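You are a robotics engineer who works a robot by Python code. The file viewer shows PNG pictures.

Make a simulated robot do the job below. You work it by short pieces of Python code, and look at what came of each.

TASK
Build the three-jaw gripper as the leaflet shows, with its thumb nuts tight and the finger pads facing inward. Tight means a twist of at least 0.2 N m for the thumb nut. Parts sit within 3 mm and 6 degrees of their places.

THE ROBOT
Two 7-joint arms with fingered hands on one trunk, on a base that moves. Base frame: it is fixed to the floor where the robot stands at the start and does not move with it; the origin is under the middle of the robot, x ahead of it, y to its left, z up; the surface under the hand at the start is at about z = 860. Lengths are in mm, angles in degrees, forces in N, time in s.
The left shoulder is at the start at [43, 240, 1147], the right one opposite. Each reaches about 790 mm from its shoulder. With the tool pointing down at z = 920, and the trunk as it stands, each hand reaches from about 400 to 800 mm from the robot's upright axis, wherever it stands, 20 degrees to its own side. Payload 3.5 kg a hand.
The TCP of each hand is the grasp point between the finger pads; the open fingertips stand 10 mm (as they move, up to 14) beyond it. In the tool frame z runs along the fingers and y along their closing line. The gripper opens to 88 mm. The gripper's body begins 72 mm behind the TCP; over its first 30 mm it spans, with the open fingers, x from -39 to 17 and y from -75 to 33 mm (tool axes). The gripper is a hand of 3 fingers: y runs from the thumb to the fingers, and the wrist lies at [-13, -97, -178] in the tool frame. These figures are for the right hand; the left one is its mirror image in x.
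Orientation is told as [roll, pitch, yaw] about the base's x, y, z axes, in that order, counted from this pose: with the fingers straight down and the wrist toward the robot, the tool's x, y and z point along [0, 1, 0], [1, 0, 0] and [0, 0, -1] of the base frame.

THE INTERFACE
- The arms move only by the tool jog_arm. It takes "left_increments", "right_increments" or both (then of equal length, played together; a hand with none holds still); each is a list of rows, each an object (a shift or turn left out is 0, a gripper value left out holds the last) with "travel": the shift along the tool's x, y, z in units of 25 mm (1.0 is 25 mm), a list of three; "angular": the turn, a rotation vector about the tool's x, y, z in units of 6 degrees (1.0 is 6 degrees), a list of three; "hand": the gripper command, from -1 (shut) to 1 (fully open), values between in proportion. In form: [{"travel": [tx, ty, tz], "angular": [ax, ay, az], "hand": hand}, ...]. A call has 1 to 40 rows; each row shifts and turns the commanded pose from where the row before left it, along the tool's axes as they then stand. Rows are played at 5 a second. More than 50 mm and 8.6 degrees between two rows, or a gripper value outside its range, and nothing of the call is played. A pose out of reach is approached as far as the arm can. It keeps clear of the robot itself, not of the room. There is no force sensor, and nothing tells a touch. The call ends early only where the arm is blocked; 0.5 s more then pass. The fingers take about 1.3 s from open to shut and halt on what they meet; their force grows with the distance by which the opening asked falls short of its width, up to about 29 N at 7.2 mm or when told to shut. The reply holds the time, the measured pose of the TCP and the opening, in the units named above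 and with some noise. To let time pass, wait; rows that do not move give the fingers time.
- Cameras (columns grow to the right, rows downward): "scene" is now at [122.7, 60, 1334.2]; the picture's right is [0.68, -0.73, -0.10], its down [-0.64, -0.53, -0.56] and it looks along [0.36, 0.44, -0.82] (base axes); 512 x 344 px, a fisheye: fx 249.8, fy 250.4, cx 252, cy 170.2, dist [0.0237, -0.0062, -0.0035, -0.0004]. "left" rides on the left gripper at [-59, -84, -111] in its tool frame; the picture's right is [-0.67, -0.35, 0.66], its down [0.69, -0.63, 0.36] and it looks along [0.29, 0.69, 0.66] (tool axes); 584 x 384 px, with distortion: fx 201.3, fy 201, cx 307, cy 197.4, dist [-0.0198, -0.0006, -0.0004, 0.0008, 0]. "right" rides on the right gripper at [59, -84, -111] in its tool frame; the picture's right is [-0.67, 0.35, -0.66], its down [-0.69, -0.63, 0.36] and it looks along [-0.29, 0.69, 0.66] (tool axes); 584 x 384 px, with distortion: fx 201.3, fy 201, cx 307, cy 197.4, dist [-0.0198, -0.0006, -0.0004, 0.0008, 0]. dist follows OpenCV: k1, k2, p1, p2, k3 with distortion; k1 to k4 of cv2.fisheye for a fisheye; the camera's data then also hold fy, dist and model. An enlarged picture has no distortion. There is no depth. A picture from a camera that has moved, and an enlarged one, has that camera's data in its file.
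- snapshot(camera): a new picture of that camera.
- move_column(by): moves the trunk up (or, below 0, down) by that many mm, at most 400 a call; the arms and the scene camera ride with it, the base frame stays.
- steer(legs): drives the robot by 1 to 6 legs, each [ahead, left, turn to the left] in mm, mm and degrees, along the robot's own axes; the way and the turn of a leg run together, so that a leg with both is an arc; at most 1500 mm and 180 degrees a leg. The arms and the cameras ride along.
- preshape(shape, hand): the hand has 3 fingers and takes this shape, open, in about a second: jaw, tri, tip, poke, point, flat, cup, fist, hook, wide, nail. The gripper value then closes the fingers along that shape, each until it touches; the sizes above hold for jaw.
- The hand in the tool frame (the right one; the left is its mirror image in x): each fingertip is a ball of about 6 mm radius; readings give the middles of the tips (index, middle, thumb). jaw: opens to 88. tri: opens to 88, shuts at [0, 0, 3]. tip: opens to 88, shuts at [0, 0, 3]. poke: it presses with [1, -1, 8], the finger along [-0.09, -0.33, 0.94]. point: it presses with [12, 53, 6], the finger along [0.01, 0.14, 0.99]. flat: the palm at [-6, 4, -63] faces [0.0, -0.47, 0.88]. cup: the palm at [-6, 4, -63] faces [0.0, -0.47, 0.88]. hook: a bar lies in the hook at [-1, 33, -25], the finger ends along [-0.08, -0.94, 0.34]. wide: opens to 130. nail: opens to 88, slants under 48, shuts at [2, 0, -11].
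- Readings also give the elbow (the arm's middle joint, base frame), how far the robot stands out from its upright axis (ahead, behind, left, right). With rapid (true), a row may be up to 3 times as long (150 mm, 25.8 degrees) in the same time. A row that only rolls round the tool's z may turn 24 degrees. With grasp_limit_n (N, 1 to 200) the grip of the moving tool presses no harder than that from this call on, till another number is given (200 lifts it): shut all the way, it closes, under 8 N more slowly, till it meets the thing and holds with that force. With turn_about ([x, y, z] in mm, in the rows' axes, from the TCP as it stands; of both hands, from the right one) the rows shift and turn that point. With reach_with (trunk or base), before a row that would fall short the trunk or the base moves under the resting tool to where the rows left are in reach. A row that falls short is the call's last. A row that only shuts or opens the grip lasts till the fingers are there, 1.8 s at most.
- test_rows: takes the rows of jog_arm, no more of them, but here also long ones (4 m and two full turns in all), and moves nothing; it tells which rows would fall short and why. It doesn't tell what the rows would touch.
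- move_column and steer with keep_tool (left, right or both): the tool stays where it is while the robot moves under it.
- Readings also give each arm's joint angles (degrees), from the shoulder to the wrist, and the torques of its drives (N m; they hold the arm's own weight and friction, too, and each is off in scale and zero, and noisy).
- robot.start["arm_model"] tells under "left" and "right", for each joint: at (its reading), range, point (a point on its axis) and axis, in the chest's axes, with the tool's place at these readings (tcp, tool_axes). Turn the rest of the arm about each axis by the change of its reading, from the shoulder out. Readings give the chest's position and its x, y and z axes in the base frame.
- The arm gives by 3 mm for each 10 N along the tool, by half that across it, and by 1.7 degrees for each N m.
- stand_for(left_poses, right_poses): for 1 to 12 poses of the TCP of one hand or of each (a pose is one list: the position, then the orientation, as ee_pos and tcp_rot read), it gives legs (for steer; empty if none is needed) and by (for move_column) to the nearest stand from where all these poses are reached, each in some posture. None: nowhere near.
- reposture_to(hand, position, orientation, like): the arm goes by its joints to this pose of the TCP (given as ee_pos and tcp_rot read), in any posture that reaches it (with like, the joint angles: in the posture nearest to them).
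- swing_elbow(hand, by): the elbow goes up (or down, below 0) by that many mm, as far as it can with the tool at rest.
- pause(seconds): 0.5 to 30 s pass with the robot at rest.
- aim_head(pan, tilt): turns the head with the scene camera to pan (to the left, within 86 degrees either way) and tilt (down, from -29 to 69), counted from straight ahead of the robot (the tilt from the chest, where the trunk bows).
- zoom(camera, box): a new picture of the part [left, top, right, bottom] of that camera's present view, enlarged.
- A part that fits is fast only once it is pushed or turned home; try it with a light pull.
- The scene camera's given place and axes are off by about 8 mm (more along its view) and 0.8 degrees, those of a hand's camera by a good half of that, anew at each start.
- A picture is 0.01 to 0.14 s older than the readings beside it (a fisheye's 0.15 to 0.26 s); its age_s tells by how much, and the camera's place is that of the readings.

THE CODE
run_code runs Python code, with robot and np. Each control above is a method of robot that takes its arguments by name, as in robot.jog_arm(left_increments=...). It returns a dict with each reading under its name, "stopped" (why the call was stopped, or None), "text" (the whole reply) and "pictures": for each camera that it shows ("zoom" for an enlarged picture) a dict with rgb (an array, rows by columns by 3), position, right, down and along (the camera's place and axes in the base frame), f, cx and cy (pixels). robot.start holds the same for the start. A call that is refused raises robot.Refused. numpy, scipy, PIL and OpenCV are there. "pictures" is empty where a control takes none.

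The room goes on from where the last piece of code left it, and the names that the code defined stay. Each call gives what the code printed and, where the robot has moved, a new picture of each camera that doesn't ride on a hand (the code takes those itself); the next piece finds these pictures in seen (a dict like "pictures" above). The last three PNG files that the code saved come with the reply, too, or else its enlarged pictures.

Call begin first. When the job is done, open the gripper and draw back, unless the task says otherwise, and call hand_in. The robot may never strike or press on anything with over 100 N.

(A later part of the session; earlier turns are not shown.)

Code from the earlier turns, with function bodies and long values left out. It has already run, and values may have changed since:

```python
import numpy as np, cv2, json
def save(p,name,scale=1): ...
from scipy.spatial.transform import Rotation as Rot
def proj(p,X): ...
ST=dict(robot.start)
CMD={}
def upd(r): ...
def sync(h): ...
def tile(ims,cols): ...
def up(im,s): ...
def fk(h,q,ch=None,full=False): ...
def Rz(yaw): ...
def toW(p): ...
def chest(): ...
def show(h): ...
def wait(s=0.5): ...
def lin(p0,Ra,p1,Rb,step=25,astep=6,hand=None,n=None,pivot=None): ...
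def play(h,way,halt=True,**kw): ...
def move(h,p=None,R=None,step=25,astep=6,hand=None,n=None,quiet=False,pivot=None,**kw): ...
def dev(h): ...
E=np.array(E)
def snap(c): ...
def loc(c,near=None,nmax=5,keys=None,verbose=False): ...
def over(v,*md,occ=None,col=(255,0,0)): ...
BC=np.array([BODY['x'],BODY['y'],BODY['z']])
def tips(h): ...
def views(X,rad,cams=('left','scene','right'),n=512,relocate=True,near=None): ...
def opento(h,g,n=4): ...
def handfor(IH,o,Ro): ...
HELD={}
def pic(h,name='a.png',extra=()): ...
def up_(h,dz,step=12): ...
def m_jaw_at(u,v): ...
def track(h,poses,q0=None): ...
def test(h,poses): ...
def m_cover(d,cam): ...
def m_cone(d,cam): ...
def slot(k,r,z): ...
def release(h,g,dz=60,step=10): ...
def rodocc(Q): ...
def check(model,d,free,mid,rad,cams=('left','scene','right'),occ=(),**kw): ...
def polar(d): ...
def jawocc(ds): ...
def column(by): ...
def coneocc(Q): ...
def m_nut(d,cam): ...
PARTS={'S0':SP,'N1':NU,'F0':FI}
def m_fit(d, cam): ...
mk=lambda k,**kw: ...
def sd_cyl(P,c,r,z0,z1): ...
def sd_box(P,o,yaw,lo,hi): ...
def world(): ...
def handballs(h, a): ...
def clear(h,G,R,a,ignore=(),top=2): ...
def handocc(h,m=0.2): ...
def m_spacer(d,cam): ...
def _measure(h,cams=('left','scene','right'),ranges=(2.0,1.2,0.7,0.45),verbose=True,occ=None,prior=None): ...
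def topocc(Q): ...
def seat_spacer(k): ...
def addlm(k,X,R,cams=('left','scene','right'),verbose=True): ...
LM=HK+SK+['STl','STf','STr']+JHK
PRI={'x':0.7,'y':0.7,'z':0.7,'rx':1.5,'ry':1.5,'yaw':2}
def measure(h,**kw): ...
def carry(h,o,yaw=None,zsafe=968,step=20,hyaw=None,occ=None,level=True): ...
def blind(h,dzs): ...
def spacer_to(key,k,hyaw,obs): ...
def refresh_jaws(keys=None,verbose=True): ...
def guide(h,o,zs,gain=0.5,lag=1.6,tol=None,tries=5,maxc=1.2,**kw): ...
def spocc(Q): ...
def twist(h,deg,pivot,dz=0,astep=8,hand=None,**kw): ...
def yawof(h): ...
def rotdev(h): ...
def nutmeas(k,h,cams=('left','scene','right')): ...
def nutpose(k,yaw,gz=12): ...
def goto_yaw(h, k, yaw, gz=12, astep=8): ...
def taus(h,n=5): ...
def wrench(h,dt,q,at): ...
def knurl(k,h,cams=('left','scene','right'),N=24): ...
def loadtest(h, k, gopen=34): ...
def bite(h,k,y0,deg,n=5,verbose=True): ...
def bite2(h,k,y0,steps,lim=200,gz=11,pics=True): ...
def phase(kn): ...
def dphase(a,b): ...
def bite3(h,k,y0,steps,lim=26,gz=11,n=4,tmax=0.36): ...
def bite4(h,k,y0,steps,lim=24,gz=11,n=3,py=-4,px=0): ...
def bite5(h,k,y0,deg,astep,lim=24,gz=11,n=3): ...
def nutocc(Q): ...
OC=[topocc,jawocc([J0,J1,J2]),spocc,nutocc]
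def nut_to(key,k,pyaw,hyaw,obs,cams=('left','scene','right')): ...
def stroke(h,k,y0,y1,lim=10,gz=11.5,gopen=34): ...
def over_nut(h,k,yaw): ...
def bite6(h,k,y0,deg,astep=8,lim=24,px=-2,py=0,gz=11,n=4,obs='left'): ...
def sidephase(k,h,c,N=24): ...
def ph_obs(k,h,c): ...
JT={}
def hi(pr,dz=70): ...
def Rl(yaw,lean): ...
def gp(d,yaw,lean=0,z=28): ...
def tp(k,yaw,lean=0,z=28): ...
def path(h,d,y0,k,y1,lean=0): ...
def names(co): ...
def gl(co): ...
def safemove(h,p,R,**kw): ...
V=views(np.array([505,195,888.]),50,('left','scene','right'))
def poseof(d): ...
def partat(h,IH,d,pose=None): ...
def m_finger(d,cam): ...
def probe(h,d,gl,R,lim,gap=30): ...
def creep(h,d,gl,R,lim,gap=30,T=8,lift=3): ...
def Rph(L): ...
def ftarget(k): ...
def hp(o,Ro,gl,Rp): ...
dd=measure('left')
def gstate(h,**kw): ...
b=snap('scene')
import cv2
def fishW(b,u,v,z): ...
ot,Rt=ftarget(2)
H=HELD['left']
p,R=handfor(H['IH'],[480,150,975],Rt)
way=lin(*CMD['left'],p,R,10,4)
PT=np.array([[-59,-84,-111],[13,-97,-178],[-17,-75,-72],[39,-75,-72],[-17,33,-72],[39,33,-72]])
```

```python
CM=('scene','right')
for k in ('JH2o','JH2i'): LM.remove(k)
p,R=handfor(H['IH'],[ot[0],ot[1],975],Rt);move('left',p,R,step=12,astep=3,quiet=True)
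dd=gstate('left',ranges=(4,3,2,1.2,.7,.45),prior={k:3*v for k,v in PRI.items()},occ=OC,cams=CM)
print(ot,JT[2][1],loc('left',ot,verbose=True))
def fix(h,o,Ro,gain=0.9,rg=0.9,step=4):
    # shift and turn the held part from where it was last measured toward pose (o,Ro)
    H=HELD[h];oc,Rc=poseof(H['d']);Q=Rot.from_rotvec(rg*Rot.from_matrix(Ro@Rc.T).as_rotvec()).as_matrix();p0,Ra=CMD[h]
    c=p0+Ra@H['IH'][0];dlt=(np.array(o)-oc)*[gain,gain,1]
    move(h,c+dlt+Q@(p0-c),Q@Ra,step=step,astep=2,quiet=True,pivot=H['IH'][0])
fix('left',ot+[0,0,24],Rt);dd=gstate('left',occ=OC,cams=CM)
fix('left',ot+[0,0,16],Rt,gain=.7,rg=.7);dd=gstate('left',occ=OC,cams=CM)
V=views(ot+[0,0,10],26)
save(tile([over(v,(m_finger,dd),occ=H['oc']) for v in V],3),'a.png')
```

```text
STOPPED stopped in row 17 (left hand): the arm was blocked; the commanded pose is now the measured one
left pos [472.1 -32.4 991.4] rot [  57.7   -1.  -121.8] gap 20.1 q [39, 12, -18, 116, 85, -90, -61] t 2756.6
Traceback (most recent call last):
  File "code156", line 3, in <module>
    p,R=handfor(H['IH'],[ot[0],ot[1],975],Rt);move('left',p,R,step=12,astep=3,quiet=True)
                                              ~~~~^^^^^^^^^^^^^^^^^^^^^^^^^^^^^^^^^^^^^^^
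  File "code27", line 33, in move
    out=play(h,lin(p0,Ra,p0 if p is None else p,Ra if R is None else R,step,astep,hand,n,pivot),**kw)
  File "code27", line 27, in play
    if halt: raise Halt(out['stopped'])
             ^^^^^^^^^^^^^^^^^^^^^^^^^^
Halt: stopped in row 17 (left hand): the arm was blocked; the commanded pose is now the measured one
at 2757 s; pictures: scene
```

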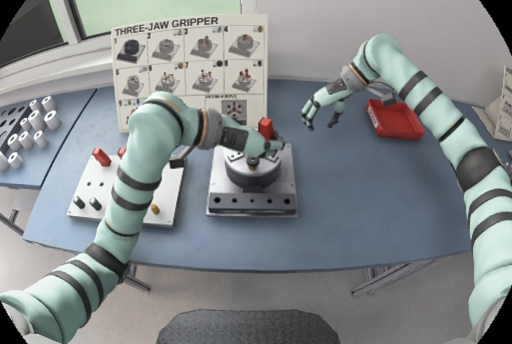

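```python
print({k:v for k,v in ST.items() if k.startswith('left') or 'chest' in k or 'stand' in k})
print('elbow W',toW(ST['left_elbow']) if 'left_elbow' in ST else None)
print(ST['text'])
ims=[snap('left')['rgb'],snap('right')['rgb']]
save(tile([up(i,1.5) if False else i for i in ims],2),'a.png')
z1=robot.zoom(camera='scene',box=[20,80,300,344])['pictures']['zoom']['rgb'];save(up(z1,2),'b.png')
```

```text
{'left_ee_pos': [333.9, 374.3, 991.4], 'left_tcp_rot': [57.7, -1.0, -96.7], 'left_finger_gap': 20.1, 'left_shape': 'tri', 'left_fingertips': [[-7.3, 17.4, 3.2], [7.1, 16.2, 2.6], [-0.1, -16.0, 1.8]], 'left_joint angles': [39.4, 12.5, -17.6, 115.9, 84.9, -90.4, -61.0], 'left_joint torques': [11.29, -1.34, 2.65, 3.35, 0.26, 0.48, 0.11], 'left_elbow': [0.9, 550.8, 904.6], 'stands out': [629.0, 259.0, 333.0, 466.0], 'chest position': [-98.9, 207.3, 1147.2], 'chest axes': [[0.8976, 0.4192, -0.1367], [-0.4231, 0.9061, 0.0006], [0.1241, 0.0573, 0.9906]], "left joints allow a turn about the tool's z of": [290.0, -40.0], 'left hand out of reach, approached as far as the arm can': 'row 8 (row 8: joint 5 at its end (1 is at the shoulder); short by 5.0 mm and 6.0 degrees)'}
elbow W [245.44 268.65 904.6 ]
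time_s: 2756.6
left_ee_pos: [333.9, 374.3, 991.4]
left_tcp_rot: [57.7, -1.0, -96.7]
left_finger_gap: 20.1
left_shape: tri
left_fingertips: [[-7.3, 17.4, 3.2], [7.1, 16.2, 2.6], [-0.1, -16.0, 1.8]]
left_joint angles: [39.4, 12.5, -17.6, 115.9, 84.9, -90.4, -61.0]
left_joint torques: [11.29, -1.34, 2.65, 3.35, 0.26, 0.48, 0.11]
left_elbow: [0.9, 550.8, 904.6]
right_ee_pos: [462.8, 291.2, 953.2]
right_tcp_rot: [-0.3, 0.0, 119.8]
right_finger_gap: 33.8
right_shape: tri
right_fingertips: [[6.2, 22.8, 3.0], [-7.3, 23.1, 3.2], [0.1, -24.1, 2.9]]
right_joint angles: [69.3, 47.9, -43.6, 73.8, 133.8, -98.9, -30.2]
right_joint torques: [11.77, 4.44, 5.8, 1.76, 0.49, 0.28, 0.24]
right_elbow: [350.2, -12.2, 1083.9]
left joints allow a turn about the tool's z of: [290.0, -40.0]
trunk travel left (down, up): [-224.0, 230.0]
robot x, y, heading: [-107.2, 203.1, 25.1]
stands out: [629.0, 259.0, 333.0, 466.0]
chest position: [-98.9, 207.3, 1147.2]
chest axes: [[0.8976, 0.4192, -0.1367], [-0.4231, 0.9061, 0.0006], [0.1241, 0.0573, 0.9906]]
head pan, tilt: [0.0, 45.0]
stopped in row 17 (left hand): the arm was blocked; the commanded pose is now the measured one
at 2757 s; pictures: a.png, b.png
```

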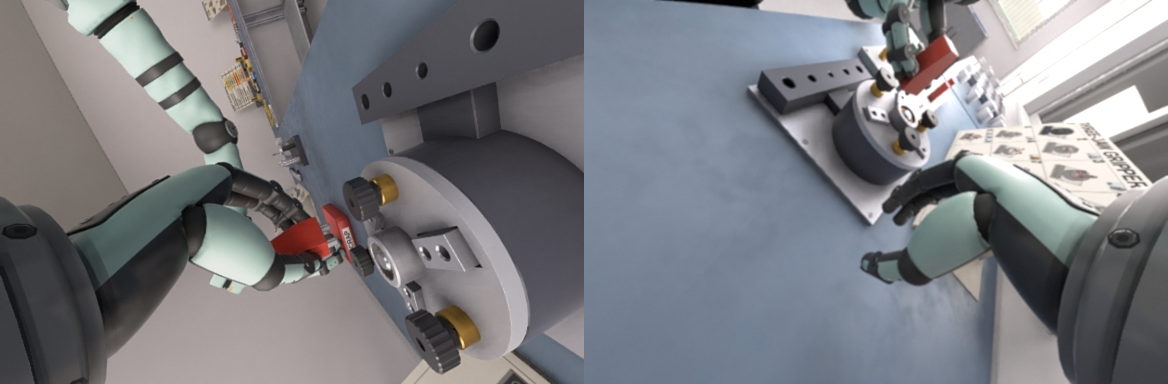

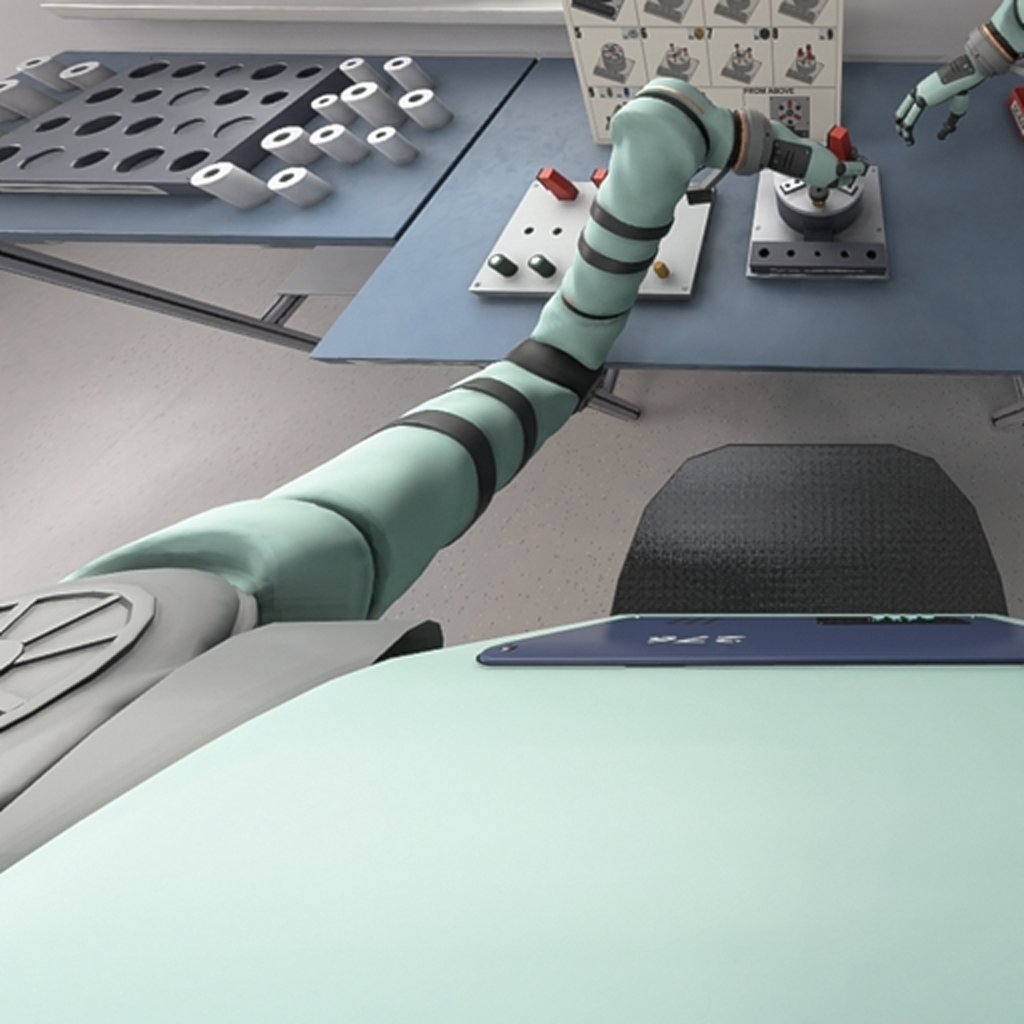

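```python
o_=upd(robot.swing_elbow(hand='left',by=130));print(o_['stopped'],toW(ST['left_elbow']),ST['left_joint angles'],ST['left_joint torques'])
wait();show('left');print(CMD['left'][0]);sync('left')
for c in ('scene','right','left'): loc(c,BC,nmax=6,verbose=True)
dd=gstate('left',ranges=(4,3,2,1.2,.7,.45),prior={k:3*v for k,v in PRI.items()},occ=OC,cams=CM);pic('left')
```

```text
stopped (left hand): the arm was blocked; the commanded pose is now the measured one [245.72 275.37 903.6 ] [39.4, 12.7, -17.9, 115.8, 84.8, -89.9, -61.3] [6.73, -2.12, 1.98, 2.74, 0.15, 0.46, 0.1]
left pos [473.9 -35.  990. ] rot [  57.9   -0.7 -121.9] gap 20.1 q [39, 13, -18, 116, 85, -90, -61] t 2757.8
[472.12 -32.44 991.4 ]
loc scene [-0.03  0.11  0.1 ] ['JH1i', 'JH1o', 'H2', 'Pl', 'Pr', 'Prb'] res [0.06 0.08 0.05 0.12 0.08 0.23]
loc right [ 0.65 -0.08  0.22] ['JH0i', 'JH0o', 'JH1o', 'H2', 'Pr', 'Prb'] res [1.37 0.18 0.14 0.07 0.04 0.21]
loc left no landmarks
gap 20.7 tips in part [[12.7, -5.6, 8.0], [12.8, 1.9, 19.6], [-18.7, -1.1, 14.2]] o [475.72 -35.31 975.7 ] tilt 0.8 -0.1 yaw -119.9 inh [-10.29   2.4   10.89] [0.7, 0.9]
at 2758 s; pictures: scene, a.png
```

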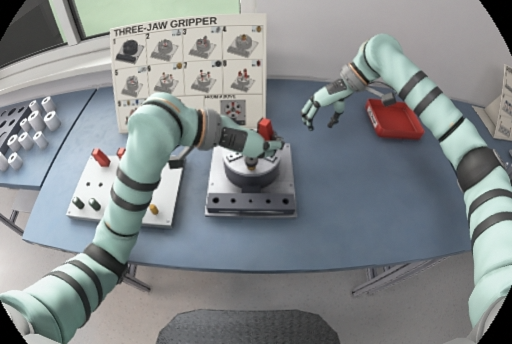

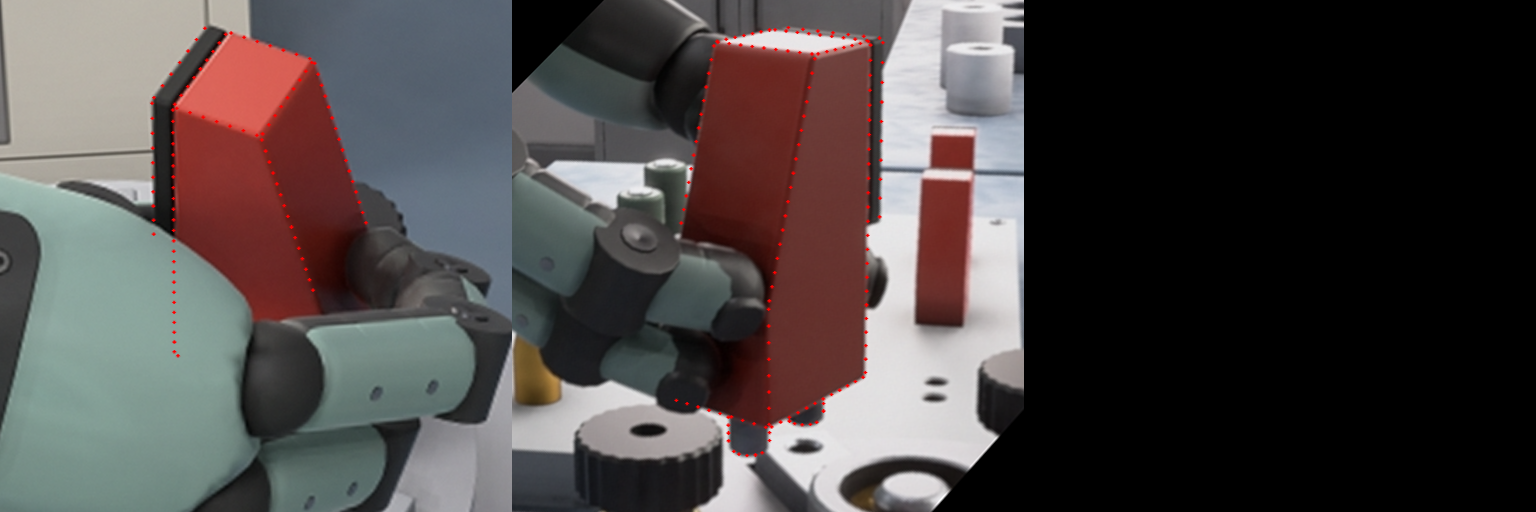

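```python
b=snap('scene');E_=[fishW(b,u,v,860.2) for u,v in [(23,240),(200,268),(300,270),(400,262)]];print(np.round(E_))
```

```text
[[ 272.  586.  860.]
 [ 265.   91.  860.]
 [ 261.  -99.  860.]
 [ 256. -319.  860.]]
at 2758 s; pictures: none, as the robot has not moved
```

```python
def edged(E): 
    dx=(266+0.018*(E[1]-150))-E[0];dz=E[2]-860.2
    return float(np.hypot(max(dx,0),max(dz,0)))
q=np.array(ST['left_joint angles']);p_,R_,pts,axs=fk('left',q,full=True);E0=toW(ST['left_elbow']);print(np.round(pts),E0)
Sh=pts[1];Wr=pts[5];La=np.linalg.norm(E0-Sh);Lb=np.linalg.norm(E0-Wr)
def arc(dp,angs=(0,10,20,30,40,50,60)):
    W_=Wr+np.array(dp);u=W_-Sh;D=np.linalg.norm(u);u/=D;a_=(La**2-Lb**2+D*D)/(2*D);r=np.sqrt(La**2-a_**2)
    v=(E0-Sh)-u*((E0-Sh)@u);v/=np.linalg.norm(v);w=np.cross(u,v);w*=np.sign(w[1])
    return [(np.round(Sh+u*a_+r*(v*np.cos(np.radians(t))+w*np.sin(np.radians(t)))).astype(int).tolist(),round(edged(Sh+u*a_+r*(v*np.cos(np.radians(t))+w*np.sin(np.radians(t)))))) for t in angs]
for dp in [(0,0,0),(-10,10,0),(0,60,0),(0,120,0),(-60,60,0),(-60,120,0),(-60,120,40)]: print(dp,arc(dp))
```

```text
[[  47.  170. 1144.]
 [  61.  236. 1146.]
 [ 108.  250. 1071.]
 [ 241.  269.  906.]
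 [ 308.  221.  956.]
 [ 400.  125. 1097.]
 [ 414.   77. 1074.]] [245.72 275.37 903.6 ]
(0, 0, 0) [([246, 275, 904], 49), ([260, 309, 923], 64), ([273, 339, 949], 89), ([286, 364, 980], 119), ([297, 383, 1015], 154), ([307, 395, 1053], 193), ([315, 401, 1093], 233)]
(-10, 10, 0) [([238, 281, 899], 49), ([251, 315, 918], 61), ([265, 346, 944], 84), ([277, 372, 975], 115), ([289, 392, 1010], 150), ([299, 405, 1049], 189), ([307, 412, 1090], 230)]
(0, 60, 0) [([224, 284, 890], 54), ([232, 322, 906], 59), ([240, 357, 928], 74), ([249, 388, 956], 98), ([258, 413, 989], 130), ([266, 431, 1026], 166), ([274, 443, 1066], 206)]
(0, 120, 0) [([210, 279, 881], 62), ([211, 320, 891], 66), ([212, 359, 908], 75), ([215, 394, 932], 91), ([218, 425, 961], 114), ([223, 450, 996], 144), ([228, 469, 1034], 179)]
(-60, 60, 0) [([192, 298, 875], 78), ([203, 339, 893], 74), ([214, 375, 919], 81), ([225, 406, 950], 100), ([237, 431, 986], 130), ([247, 450, 1026], 168), ([257, 461, 1069], 210)]
(-60, 120, 0) [([173, 282, 863], 96), ([173, 326, 874], 97), ([175, 368, 893], 100), ([179, 406, 918], 109), ([183, 439, 950], 125), ([189, 466, 986], 151), ([196, 486, 1027], 183)]
(-60, 120, 40) [([210, 278, 880], 62), ([209, 322, 891], 68), ([208, 365, 909], 79), ([208, 403, 934], 97), ([208, 437, 965], 123), ([208, 464, 1002], 155), ([209, 485, 1043], 193)]
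at 2758 s; pictures: none, as the robot has not moved
```

```python
move('left',CMD['left'][0]+[-25,25,3],step=6,quiet=True);E=toW(ST['left_elbow']);print(E,edged(E),ST['left_joint torques'])
move('left',CMD['left'][0]+[-35,45,0],step=8,quiet=True);E=toW(ST['left_elbow']);print(E,edged(E),ST['left_joint torques'])
assert edged(E)>68
o_=upd(robot.swing_elbow(hand='left',by=140));E=toW(ST['left_elbow']);print(o_['stopped'],E,edged(E),ST['left_joint angles'])
show('left');print(dev('left'))
save(snap('left')['rgb'],'a.png')
```

```text
STOPPED stopped in row 3 (left hand): the arm was blocked; the commanded pose is now the measured one
left pos [464.8 -30.  991. ] rot [  57.7   -0.9 -121.9] gap 20.7 q [38, 14, -18, 118, 86, -90, -60] t 2759.3
Traceback (most recent call last):
  File "code161", line 1, in <module>
    move('left',CMD['left'][0]+[-25,25,3],step=6,quiet=True);E=toW(ST['left_elbow']);print(E,edged(E),ST['left_joint torques'])
    ~~~~^^^^^^^^^^^^^^^^^^^^^^^^^^^^^^^^^^^^^^^^^^^^^^^^^^^^
  File "code27", line 33, in move
    out=play(h,lin(p0,Ra,p0 if p is None else p,Ra if R is None else R,step,astep,hand,n,pivot),**kw)
  File "code27", line 27, in play
    if halt: raise Halt(out['stopped'])
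             ^^^^^^^^^^^^^^^^^^^^^^^^^^
Halt: stopped in row 3 (left hand): the arm was blocked; the commanded pose is now the measured one
at 2759 s; pictures: scene
```

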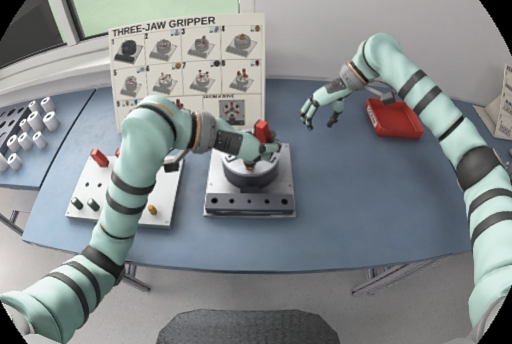

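```python
print(toW(ST['left_elbow']),ST['left_joint torques'],ST['robot x, y, heading'],ST['chest position'],ST['trunk travel left (down, up)'])
o_=upd(robot.move_column(by=60));print(o_['stopped']);wait()
E=toW(ST['left_elbow']);print(E,edged(E),ST['left_joint torques'],ST['robot x, y, heading'],ST['chest position'],ST['trunk travel left (down, up)'])
show('left');show('right')
save(snap('left')['rgb'],'a.png')
```

```text
[242.38 277.93 900.3 ] [10.5, 2.82, 2.83, 2.74, 0.17, 0.37, 0.15] [-107.3, 203.1, 25.1] [-94.8, 205.6, 1147.0] [-224.0, 231.0]
the arm was blocked; the commanded pose is now the measured one
[244.53 281.56 900.  ] 46.39366344584028 [7.41, 0.29, 2.29, 2.69, 0.13, 0.4, 0.11] [-107.3, 203.2, 25.1] [-94.6, 205.3, 1147.7] [-224.0, 230.0]
left pos [464.6 -29.9 991.5] rot [  57.8   -0.8 -121.9] gap 20.7 q [39, 14, -18, 118, 85, -90, -60] t 2760.6
right pos [ 554.1 -162.3  952.2] rot [-0.1 -0.1 94.7] gap 33.8 q [69, 48, -43, 74, 133, -100, -30] t 2760.6
at 2761 s; pictures: scene, a.png
```

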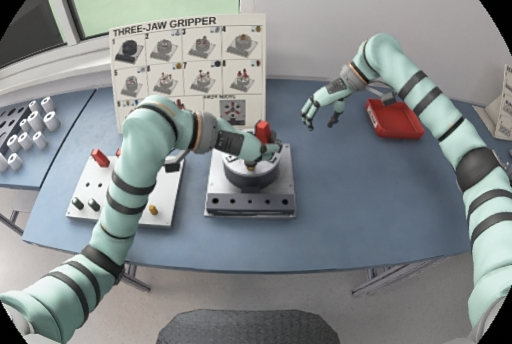

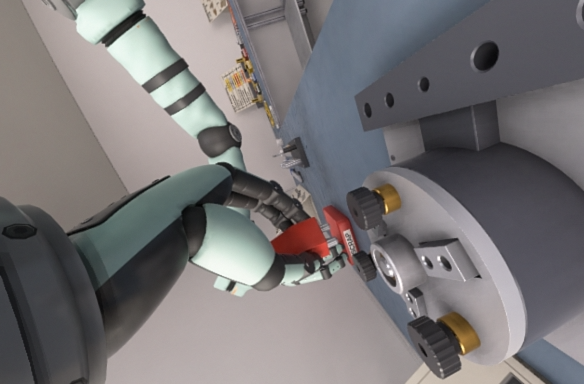

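```python
print(robot.start['chest position'],robot.start['chest axes'],robot.start.get('robot x, y, heading'))
print(chest(),toW(np.r_[ST['robot x, y, heading'][:2],0]))
print(o_['text'])
z1=robot.zoom(camera='scene',box=[60,200,190,330])['pictures']['zoom']['rgb'];save(up(z1,2),'b.png')
b=snap('right');E=toW(ST['left_elbow']);print(proj(b,E[None]))
```

```text
[14.3, 2.8, 1147.9] [[0.9899, -0.0002, -0.1416], [0.0, 1.0, -0.0016], [0.1416, 0.0016, 0.9899]] [0.6, 2.7, 0.0]
(array([  12.4 ,   -3.71, 1147.7 ]), array([[ 0.99,  0.  ,  0.14],
       [-0.  ,  1.  , -0.  ],
       [-0.14,  0.  ,  0.99]])) [ 0.01 -0.22  0.  ]
time_s: 2760.1
left_ee_pos: [325.9, 373.3, 991.6]
left_tcp_rot: [57.7, -0.9, -96.8]
left_finger_gap: 20.7
left_shape: tri
left_fingertips: [[-6.5, 15.5, 2.4], [7.3, 15.6, 2.7], [1.3, -15.9, 1.7]]
left_joint angles: [38.6, 13.9, -18.1, 118.4, 85.3, -90.0, -59.7]
left_joint torques: [8.79, 1.01, 2.32, 2.57, 0.1, 0.44, 0.12]
left_elbow: [-5.4, 562.1, 900.0]
right_ee_pos: [463.3, 291.7, 952.7]
right_tcp_rot: [-0.2, 0.0, 119.9]
right_finger_gap: 33.8
right_shape: tri
right_fingertips: [[6.2, 22.8, 3.0], [-7.3, 23.1, 3.2], [0.1, -24.1, 2.9]]
right_joint angles: [69.2, 47.5, -42.8, 74.0, 133.4, -99.7, -29.5]
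right_joint torques: [11.39, 4.69, 5.75, 1.26, 0.58, 0.21, 0.17]
right_elbow: [352.1, -9.3, 1082.7]
trunk travel left (down, up): [-224.0, 230.0]
robot x, y, heading: [-107.4, 203.3, 25.1]
stands out: [631.0, 259.0, 339.0, 468.0]
chest position: [-94.4, 205.2, 1147.7]
chest axes: [[0.897, 0.4196, -0.1388], [-0.4233, 0.906, 0.0033], [0.1272, 0.0558, 0.9903]]
head pan, tilt: [0.0, 45.0]
stopped: the arm was blocked; the commanded pose is now the measured one
[[282.65  -5.98]]
at 2761 s; pictures: b.png
```

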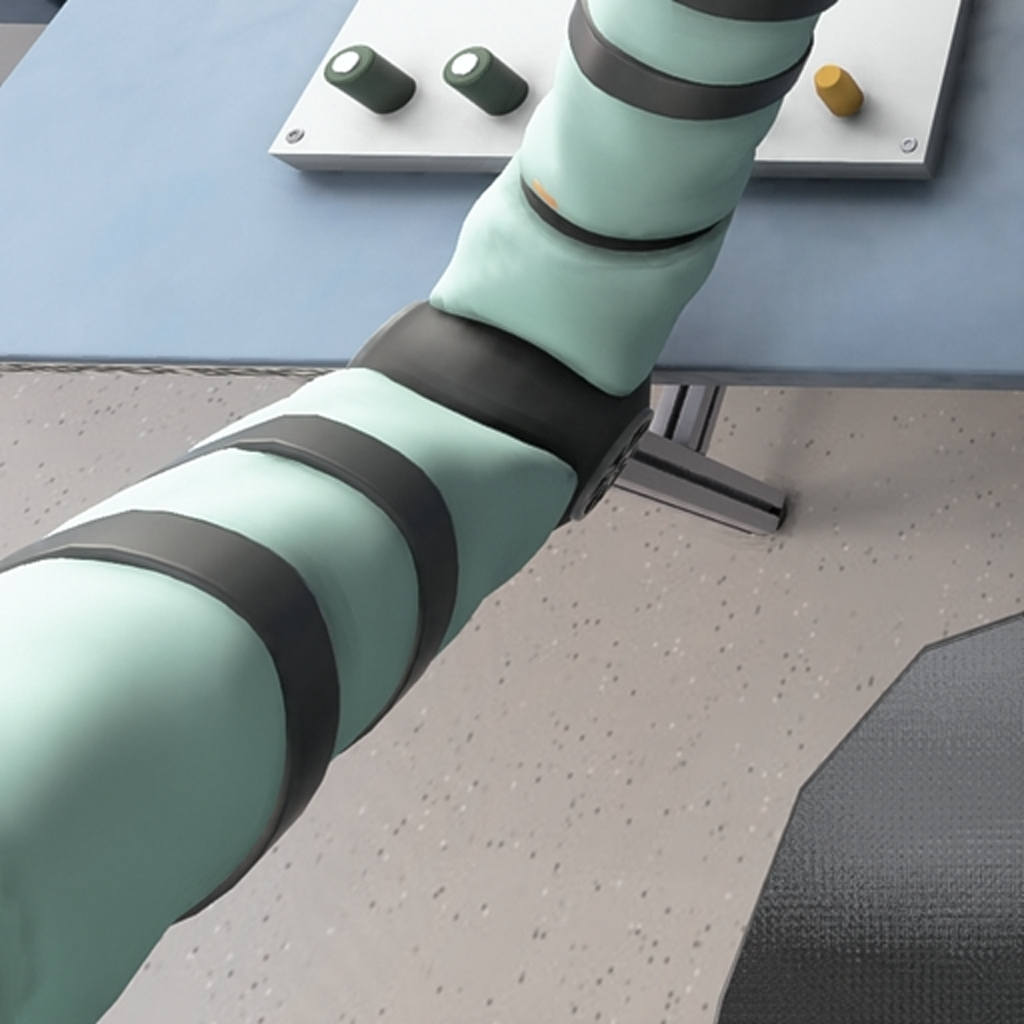

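```python
o_=upd(robot.steer(legs=[[-50,0,0]]));print(o_['stopped'])
E=toW(ST['left_elbow']);print(E,edged(E),ST['left_joint torques'],ST['robot x, y, heading'],chest()[0],ST['chest axes'])
show('left');show('right')
save(snap('left')['rgb'],'a.png')
```

```text
stopped in leg 1: the robot was blocked; the commanded pose is now the measured one
[239.3  277.71 903.5 ] 52.11179428937468 [10.43, 0.25, 2.65, 3.18, 0.13, 0.45, 0.07] [-110.5, 203.4, 24.9] [  12.23   -0.76 1147.3 ] [[0.8968, 0.4191, -0.1416], [-0.4232, 0.906, 0.001], [0.1287, 0.059, 0.9899]]
left pos [463.4 -29.2 991.2] rot [  57.7   -1.  -121.9] gap 20.9 q [39, 14, -18, 119, 85, -90, -59] t 2762.4
right pos [ 552.4 -161.8  951.9] rot [ 0.   0.  94.7] gap 33.8 q [69, 48, -43, 74, 134, -100, -29] t 2762.4
at 2762 s; pictures: scene, a.png
```

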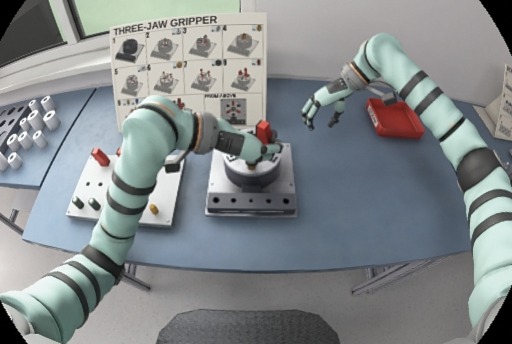

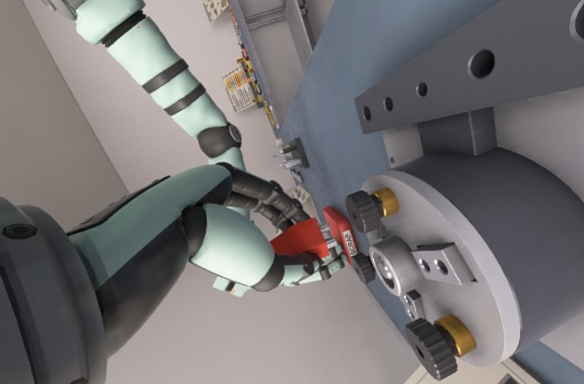

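```python
o_=upd(robot.steer(legs=[[-45,0,0]]));print(o_['stopped'])
E=toW(ST['left_elbow']);print(E,edged(E),ST['left_joint torques'],ST['robot x, y, heading'],chest()[0],ST['chest axes'])
show('left');show('right')
save(snap('left')['rgb'],'a.png')
```

```text
None
[194.79 277.92 902.8 ] 84.96756225730316 [9.69, -0.06, 2.74, 3.31, 0.23, 0.47, 0.07] [-153.6, 185.3, 24.9] [ -34.05    0.38 1146.  ] [[0.8969, 0.4187, -0.1425], [-0.4229, 0.9062, 0.0006], [0.1294, 0.0598, 0.9898]]
left pos [417.5 -27.7 991.6] rot [  57.7   -1.  -121.9] gap 20.9 q [39, 14, -18, 119, 85, -90, -59] t 2763.9
right pos [ 506.1 -160.5  952. ] rot [ 0.   0.  94.7] gap 33.8 q [69, 48, -43, 75, 134, -100, -29] t 2763.9
at 2764 s; pictures: scene, a.png
```

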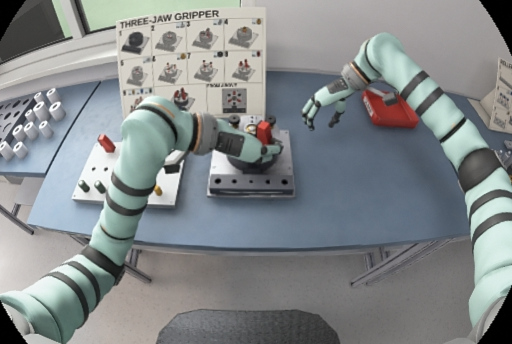

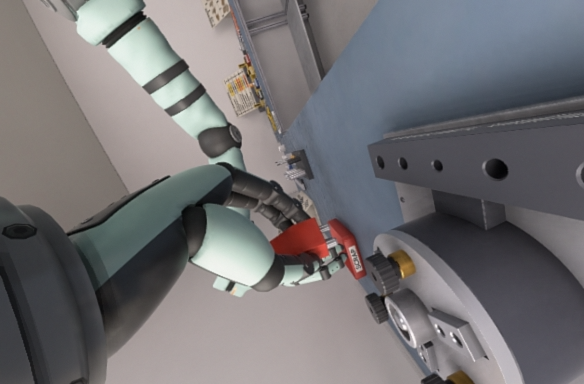

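```python
sync('left');sync('right')
o_=upd(robot.swing_elbow(hand='left',by=90));E=toW(ST['left_elbow']);print(o_['stopped'],E,edged(E),ST['left_joint angles'])
wait();print(dev('left'),dev('right'))
for c in ('scene','right','left'): loc(c,BC,nmax=9,verbose=True)
loc('scene',np.array([437,293,878.]),nmax=9,verbose=True)
dd=gstate('left',ranges=(4,3,2,1.2,.7,.45),prior={k:3*v for k,v in PRI.items()},occ=OC);pic('left')
```

```text
None [242.02 377.81 991.7 ] 134.46435823472294 [52.1, 39.7, -40.2, 119.8, 81.7, -56.2, -54.7]
[ 1.13 -0.64 -1.9  -0.12  0.19 -0.  ] [ 1.19 -1.   -1.1   0.    0.    0.  ]
loc scene [-0.15  0.13  0.09] ['JH0i', 'JH0o', 'H2', 'Pl', 'Pr', 'Prb', 'H0', 'H4', 'H1'] res [0.18 0.12 0.02 0.13 0.08 0.21 0.05 0.03 0.04]
loc right [0.95 0.71 1.07] ['JH1i', 'JH1o', 'H2', 'Pr', 'Prb', 'H0', 'H4', 'H1', 'H3'] res [0.3  0.24 0.03 0.11 0.26 0.1  0.09 0.06 0.05]
loc left [-0.91 -1.81 -0.08] ['JH1i', 'JH1o'] res [0.04 0.03]
loc scene [-0.16  0.14  0.06] ['Tfr', 'Pl', 'H0', 'H2', 'JH0i', 'JH0o', 'H1', 'H4', 'Pr'] res [0.14 0.1  0.03 0.02 0.19 0.14 0.02 0.03 0.1 ]
gap 19.9 tips in part [[14.6, -4.1, 8.7], [14.7, 3.0, 20.4], [-17.1, -0.2, 14.0]] o [420.64 -29.9  976.16] tilt 3.4 1.4 yaw -120.8 inh [-11.46   0.33   9.56] [0.8, 0.7, 0.9]
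at 2766 s; pictures: scene, a.png
```

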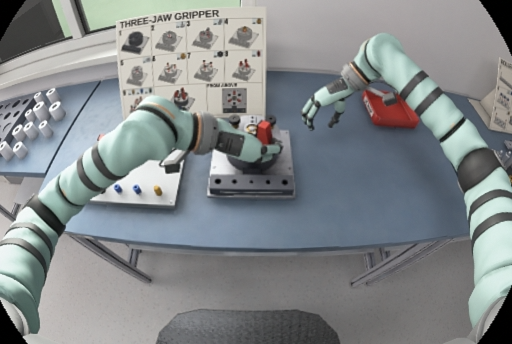

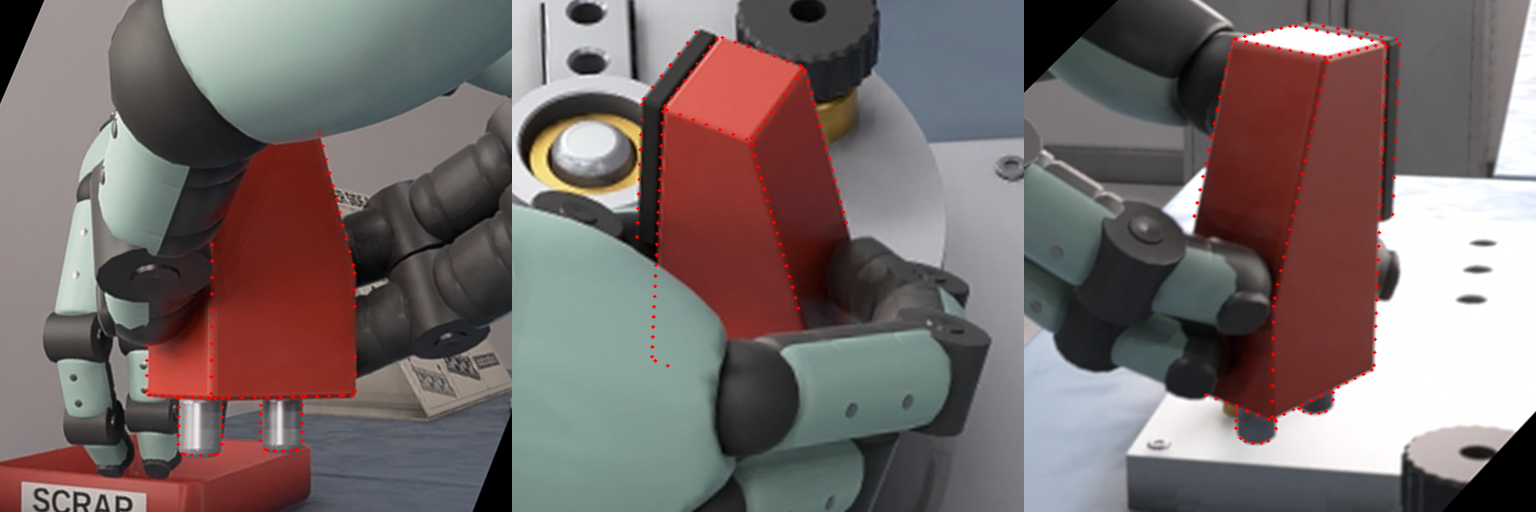

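```python
def fix(h,o,Ro,gain=0.9,rg=0.9,step=4):
    # shift and turn the held part from where it was last measured toward pose (o,Ro)
    H=HELD[h];oc,Rc=poseof(H['d']);Q=Rot.from_rotvec(rg*Rot.from_matrix(Ro@Rc.T).as_rotvec()).as_matrix();p0,Ra=CMD[h]
    c=p0+Ra@H['IH'][0];dlt=(np.array(o)-oc)*[gain,gain,1]
    move(h,c+dlt+Q@(p0-c),Q@Ra,step=step,astep=2,quiet=True,pivot=H['IH'][0])
def elb(h): E=toW(ST[h+'_elbow']);return np.round(E),round(edged(E))
safemove('right',(555,-165,950),Rz(95),quiet=True)
fix('left',ot+[0,0,38],Rt,gain=1,step=8);print(elb('left'))
dd=gstate('left',ranges=(3,2,1.2,.7,.45),prior={k:2*v for k,v in PRI.items()},occ=OC)
print(ot,JT[2][1],loc('left',ot,verbose=True))
fix('left',ot+[0,0,24],Rt);dd=gstate('left',occ=OC);print(elb('left'))
V=views(ot+[0,0,16],30)
save(tile([over(v,(m_finger,dd),occ=H['oc']) for v in V],3),'a.png')
```

```text
(array([253., 355., 992.]), 133)
gap 20.4 tips in part [[14.6, -3.8, 9.1], [14.7, 3.3, 20.8], [-16.5, 1.0, 13.7]] o [475.75 -42.59 973.54] tilt 0.5 0.3 yaw -120.7 inh [-12.04   0.33   9.34] [0.9, 0.8, 0.9]
loc left [ 0.12 -1.19  0.72] ['JH1i', 'JH1o', 'Pr'] res [0.05 0.09 0.08]
[475.85 -44.27 936.12] -121.1471343559211 [ 0.12 -1.19  0.72]
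gap 20.4 tips in part [[14.5, -3.9, 8.4], [14.6, 3.1, 20.2], [-16.6, 0.8, 13.0]] o [476.23 -44.64 960.65] tilt 0.1 -0.1 yaw -121.1 inh [-11.39   0.42   9.16] [0.5, 0.8, 0.9]
(array([248., 355., 987.]), 129)
at 2771 s; pictures: scene, a.png
```

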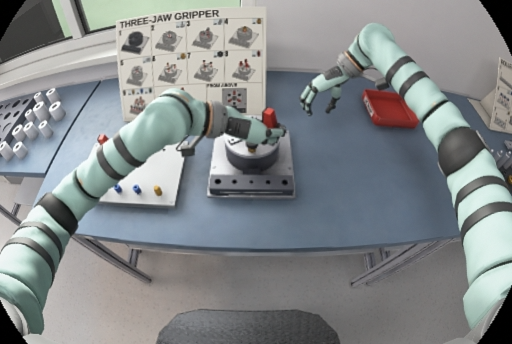

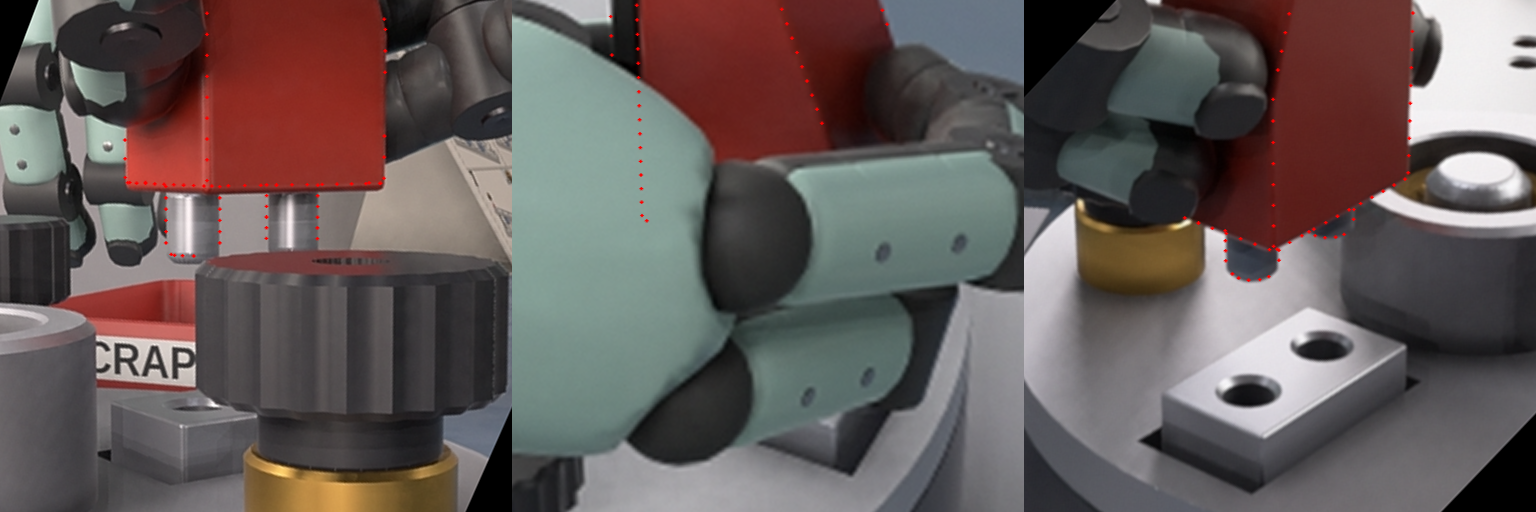

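```python
def approach(h,ot,Rt,dzs,tol=0.45,tries=4,**kw):
    for dz in dzs:
        for t in range(tries if dz==dzs[-1] else 1):
            fix(h,ot+[0,0,dz],Rt,gain=.6,rg=.5 if t==0 else .3,step=3);dd=measure(h,verbose=False,**kw);o2,R2=poseof(dd)
            e=o2+R2@[0,0,-7]-(ot+[0,0,dz-7]);r=np.degrees(Rot.from_matrix(R2@Rt.T).as_rotvec())
            print('dz',dz,'err',e,'rot',r,'inh',HELD[h]['IH'][0],'gap',ST[h+'_finger_gap'],[round(a/max(b_,1),1) for a,b_ in dd['_inl']])
            if np.linalg.norm(e[:2])<tol and np.abs(r).max()<1.3: break
    return dd
def shot(h,X,rad,name='a.png'):
    H=HELD[h];V=views(X,rad);save(tile([over(v,(H['model'],H['d']),occ=H['oc']) for v in V],3),name)
dd=approach('left',ot,Rt,[16,10.3],occ=OC)
shot('left',ot+[0,0,10],24)
```

```text
dz 16 err [ 0.79 -0.26  0.18] rot [ 0.09 -0.2   0.24] inh [-11.35   1.38   8.74] gap 20.4 [0.5, 0.8, 0.9]
dz 10.3 err [ 0.17 -1.43 -0.26] rot [-0.68  0.49  0.18] inh [-11.93   0.11   9.02] gap 20.2 [0.7, 0.7, 0.8]
dz 10.3 err [ 0.21 -0.28 -0.53] rot [-2.26  0.59  0.6 ] inh [-11.16   0.87   9.74] gap 20.2 [0.7, 0.8, 0.9]
dz 10.3 err [-0.12  0.12  0.66] rot [-0.25  0.02 -0.29] inh [-10.01   1.26  10.22] gap 20.1 [0.6, 0.8, 0.9]
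at 2776 s; pictures: scene, a.png
```

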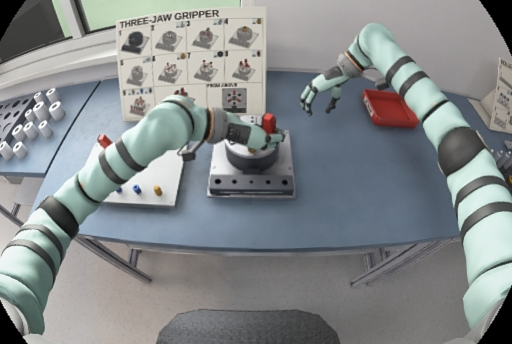

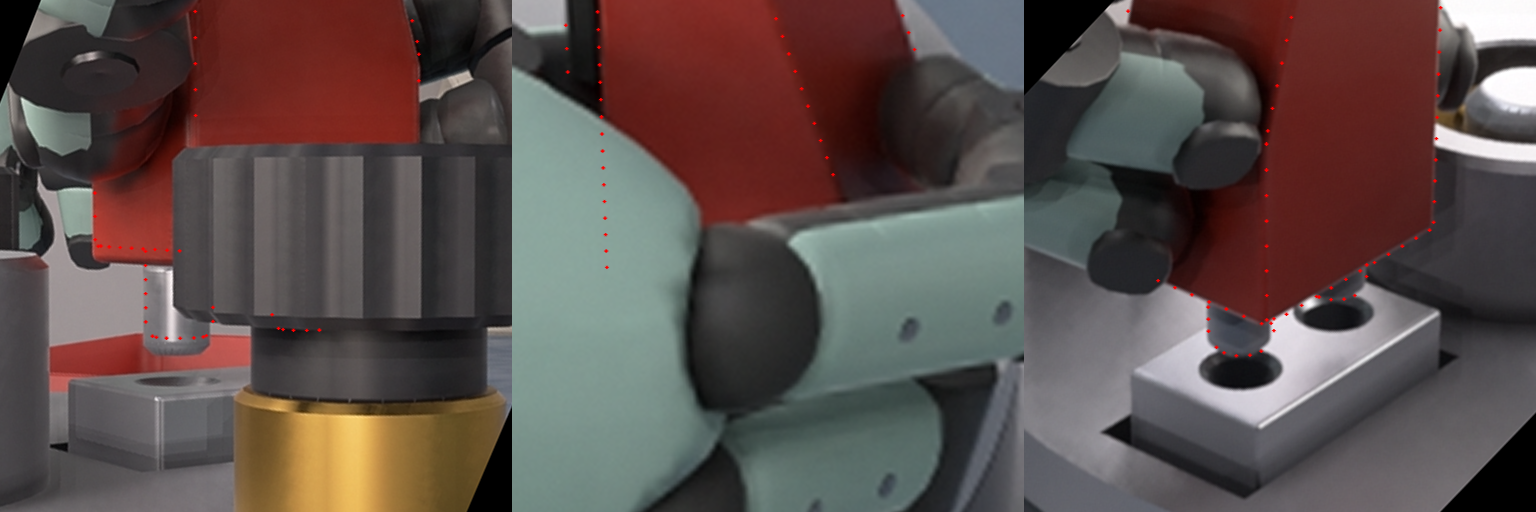

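```python
def sink(h,ot,Rt,steps,**kw):
    for s in steps:
        z0=HELD[h]['d']['z'];up_(h,-s,step=1.5);dd=measure(h,verbose=False,**kw);o2,R2=poseof(dd)
        print('down',s,'went %.1f'%(z0-dd['z']),'off',o2-ot,'rot',np.degrees(Rot.from_matrix(R2@Rt.T).as_rotvec()),'inh',HELD[h]['IH'][0],'gap',ST[h+'_finger_gap'],[round(a/max(b_,1),1) for a,b_ in dd['_inl']])
        if z0-dd['z']<s-1.6: print('LAG');break
    return dd
dd=sink('left',ot,Rt,[4,2.5],occ=OC)
shot('left',ot+[0,0,10],24)
```

```text
down 4 went 4.8 off [-0.08 -0.47  6.16] rot [-0.24 -0.66 -0.45] inh [-11.21   0.25  10.01] gap 20.1 [0.9, 0.8, 0.9]
down 2.5 went 2.1 off [-0.35 -0.4   4.04] rot [-0.63 -1.34 -0.31] inh [-11.15  -0.28   9.72] gap 20.0 [0.8, 0.8, 0.9]
at 2778 s; pictures: scene, a.png
```

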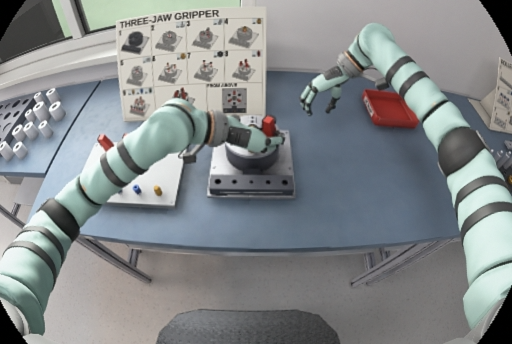

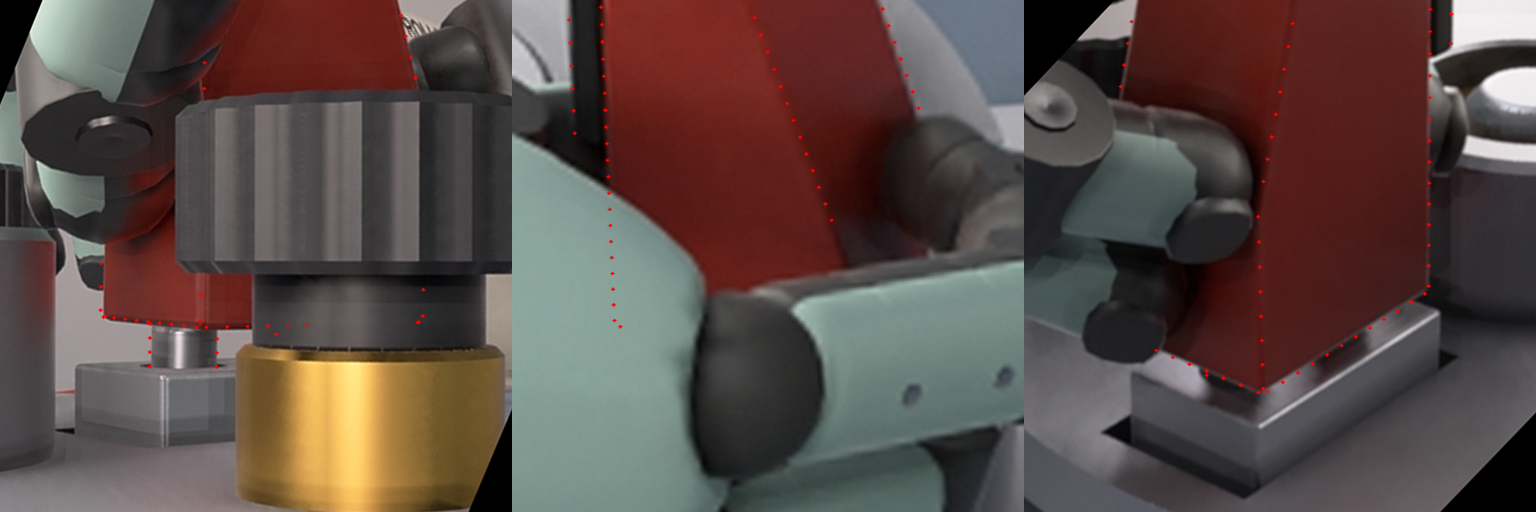

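```python
dd=sink('left',ot,Rt,[1.1],occ=OC)
opento('left',27,n=3);wait()
d2,ims=check(m_finger,H['d'],['x','y','z','rx','ry','yaw'],[0,0,20],32,occ=OC,ranges=(3,2,1.2,.7,.45));print(poseof(d2)[0]-ot,ST['left_finger_gap'])
save(tile(ims,3),'a.png')
```

```text
down 1.1 went 1.7 off [-0.59  0.36  2.3 ] rot [-0.92 -2.   -0.5 ] inh [-10.87   0.51  10.72] gap 20.0 [0.9, 0.9, 0.9]
{'x': 475.32, 'y': -44.37, 'z': 936.67, 'rx': -0.43, 'ry': -0.45, 'yaw': -123.27} inliers [(24, 36), (90, 105), (115, 133)]
[-0.54 -0.1   0.55] 27.8
at 2782 s; pictures: scene, a.png
```

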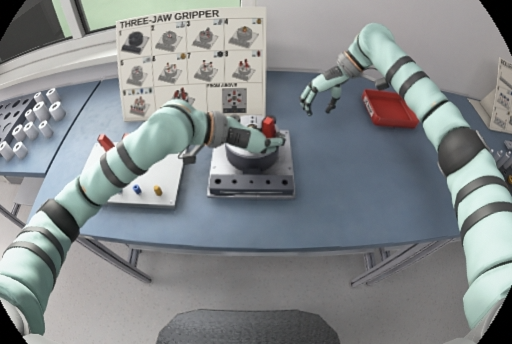

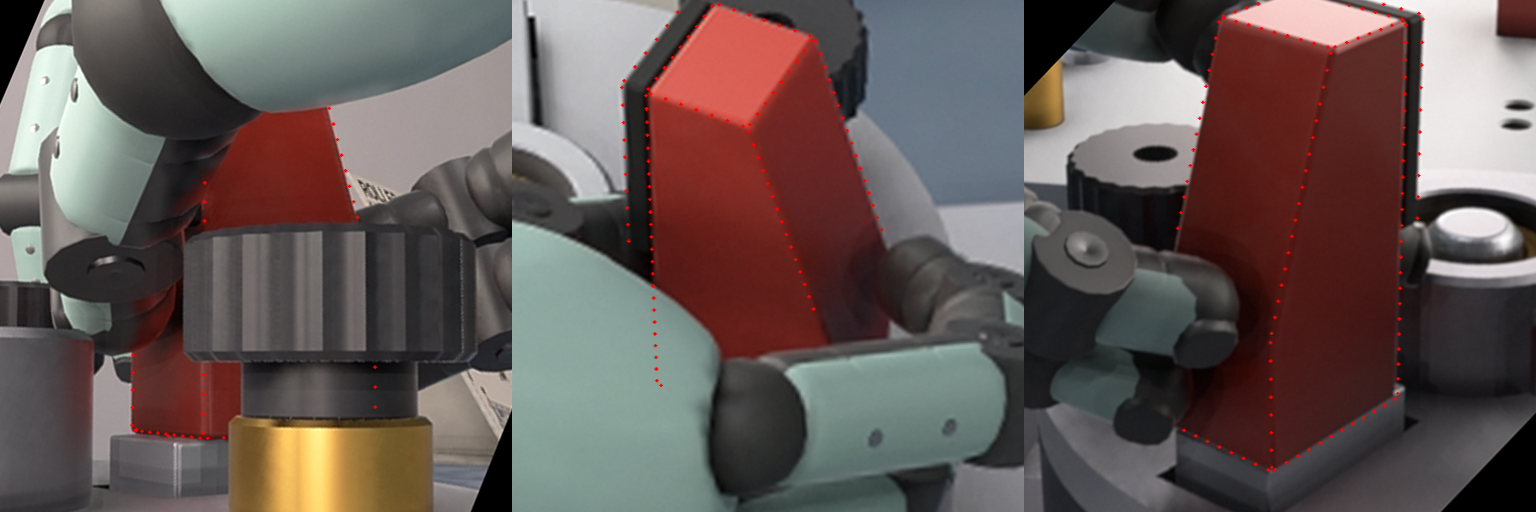

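```python
zt=CMD['left'][1][:,2]
move('left',CMD['left'][0]-zt*6+[0,0,1.5],step=2,quiet=True);opento('left',37,n=3)
move('left',CMD['left'][0]-zt*14+[0,0,2],step=4,quiet=True)
move('left',CMD['left'][0]-zt*40+[0,0,15],step=8,quiet=True)
move('left',CMD['left'][0]+[0,60,25],step=12,quiet=True);print(elb('left'))
d2,ims=check(m_finger,d2,['x','y','z','rx','ry','yaw'],[0,0,20],36,occ=OC,ranges=(2,1.2,.7,.45));print(poseof(d2)[0]-ot)
PARTS['FJ2']=d2
save(tile(ims,3),'a.png')
```

```text
(array([ 211.,  440., 1025.]), 176)
{'x': 474.98, 'y': -44.31, 'z': 936.59, 'rx': -0.38, 'ry': -0.06, 'yaw': -122.57} inliers [(120, 124), (128, 146), (121, 146)]
[-0.88 -0.04  0.47]
at 2789 s; pictures: scene, a.png
```

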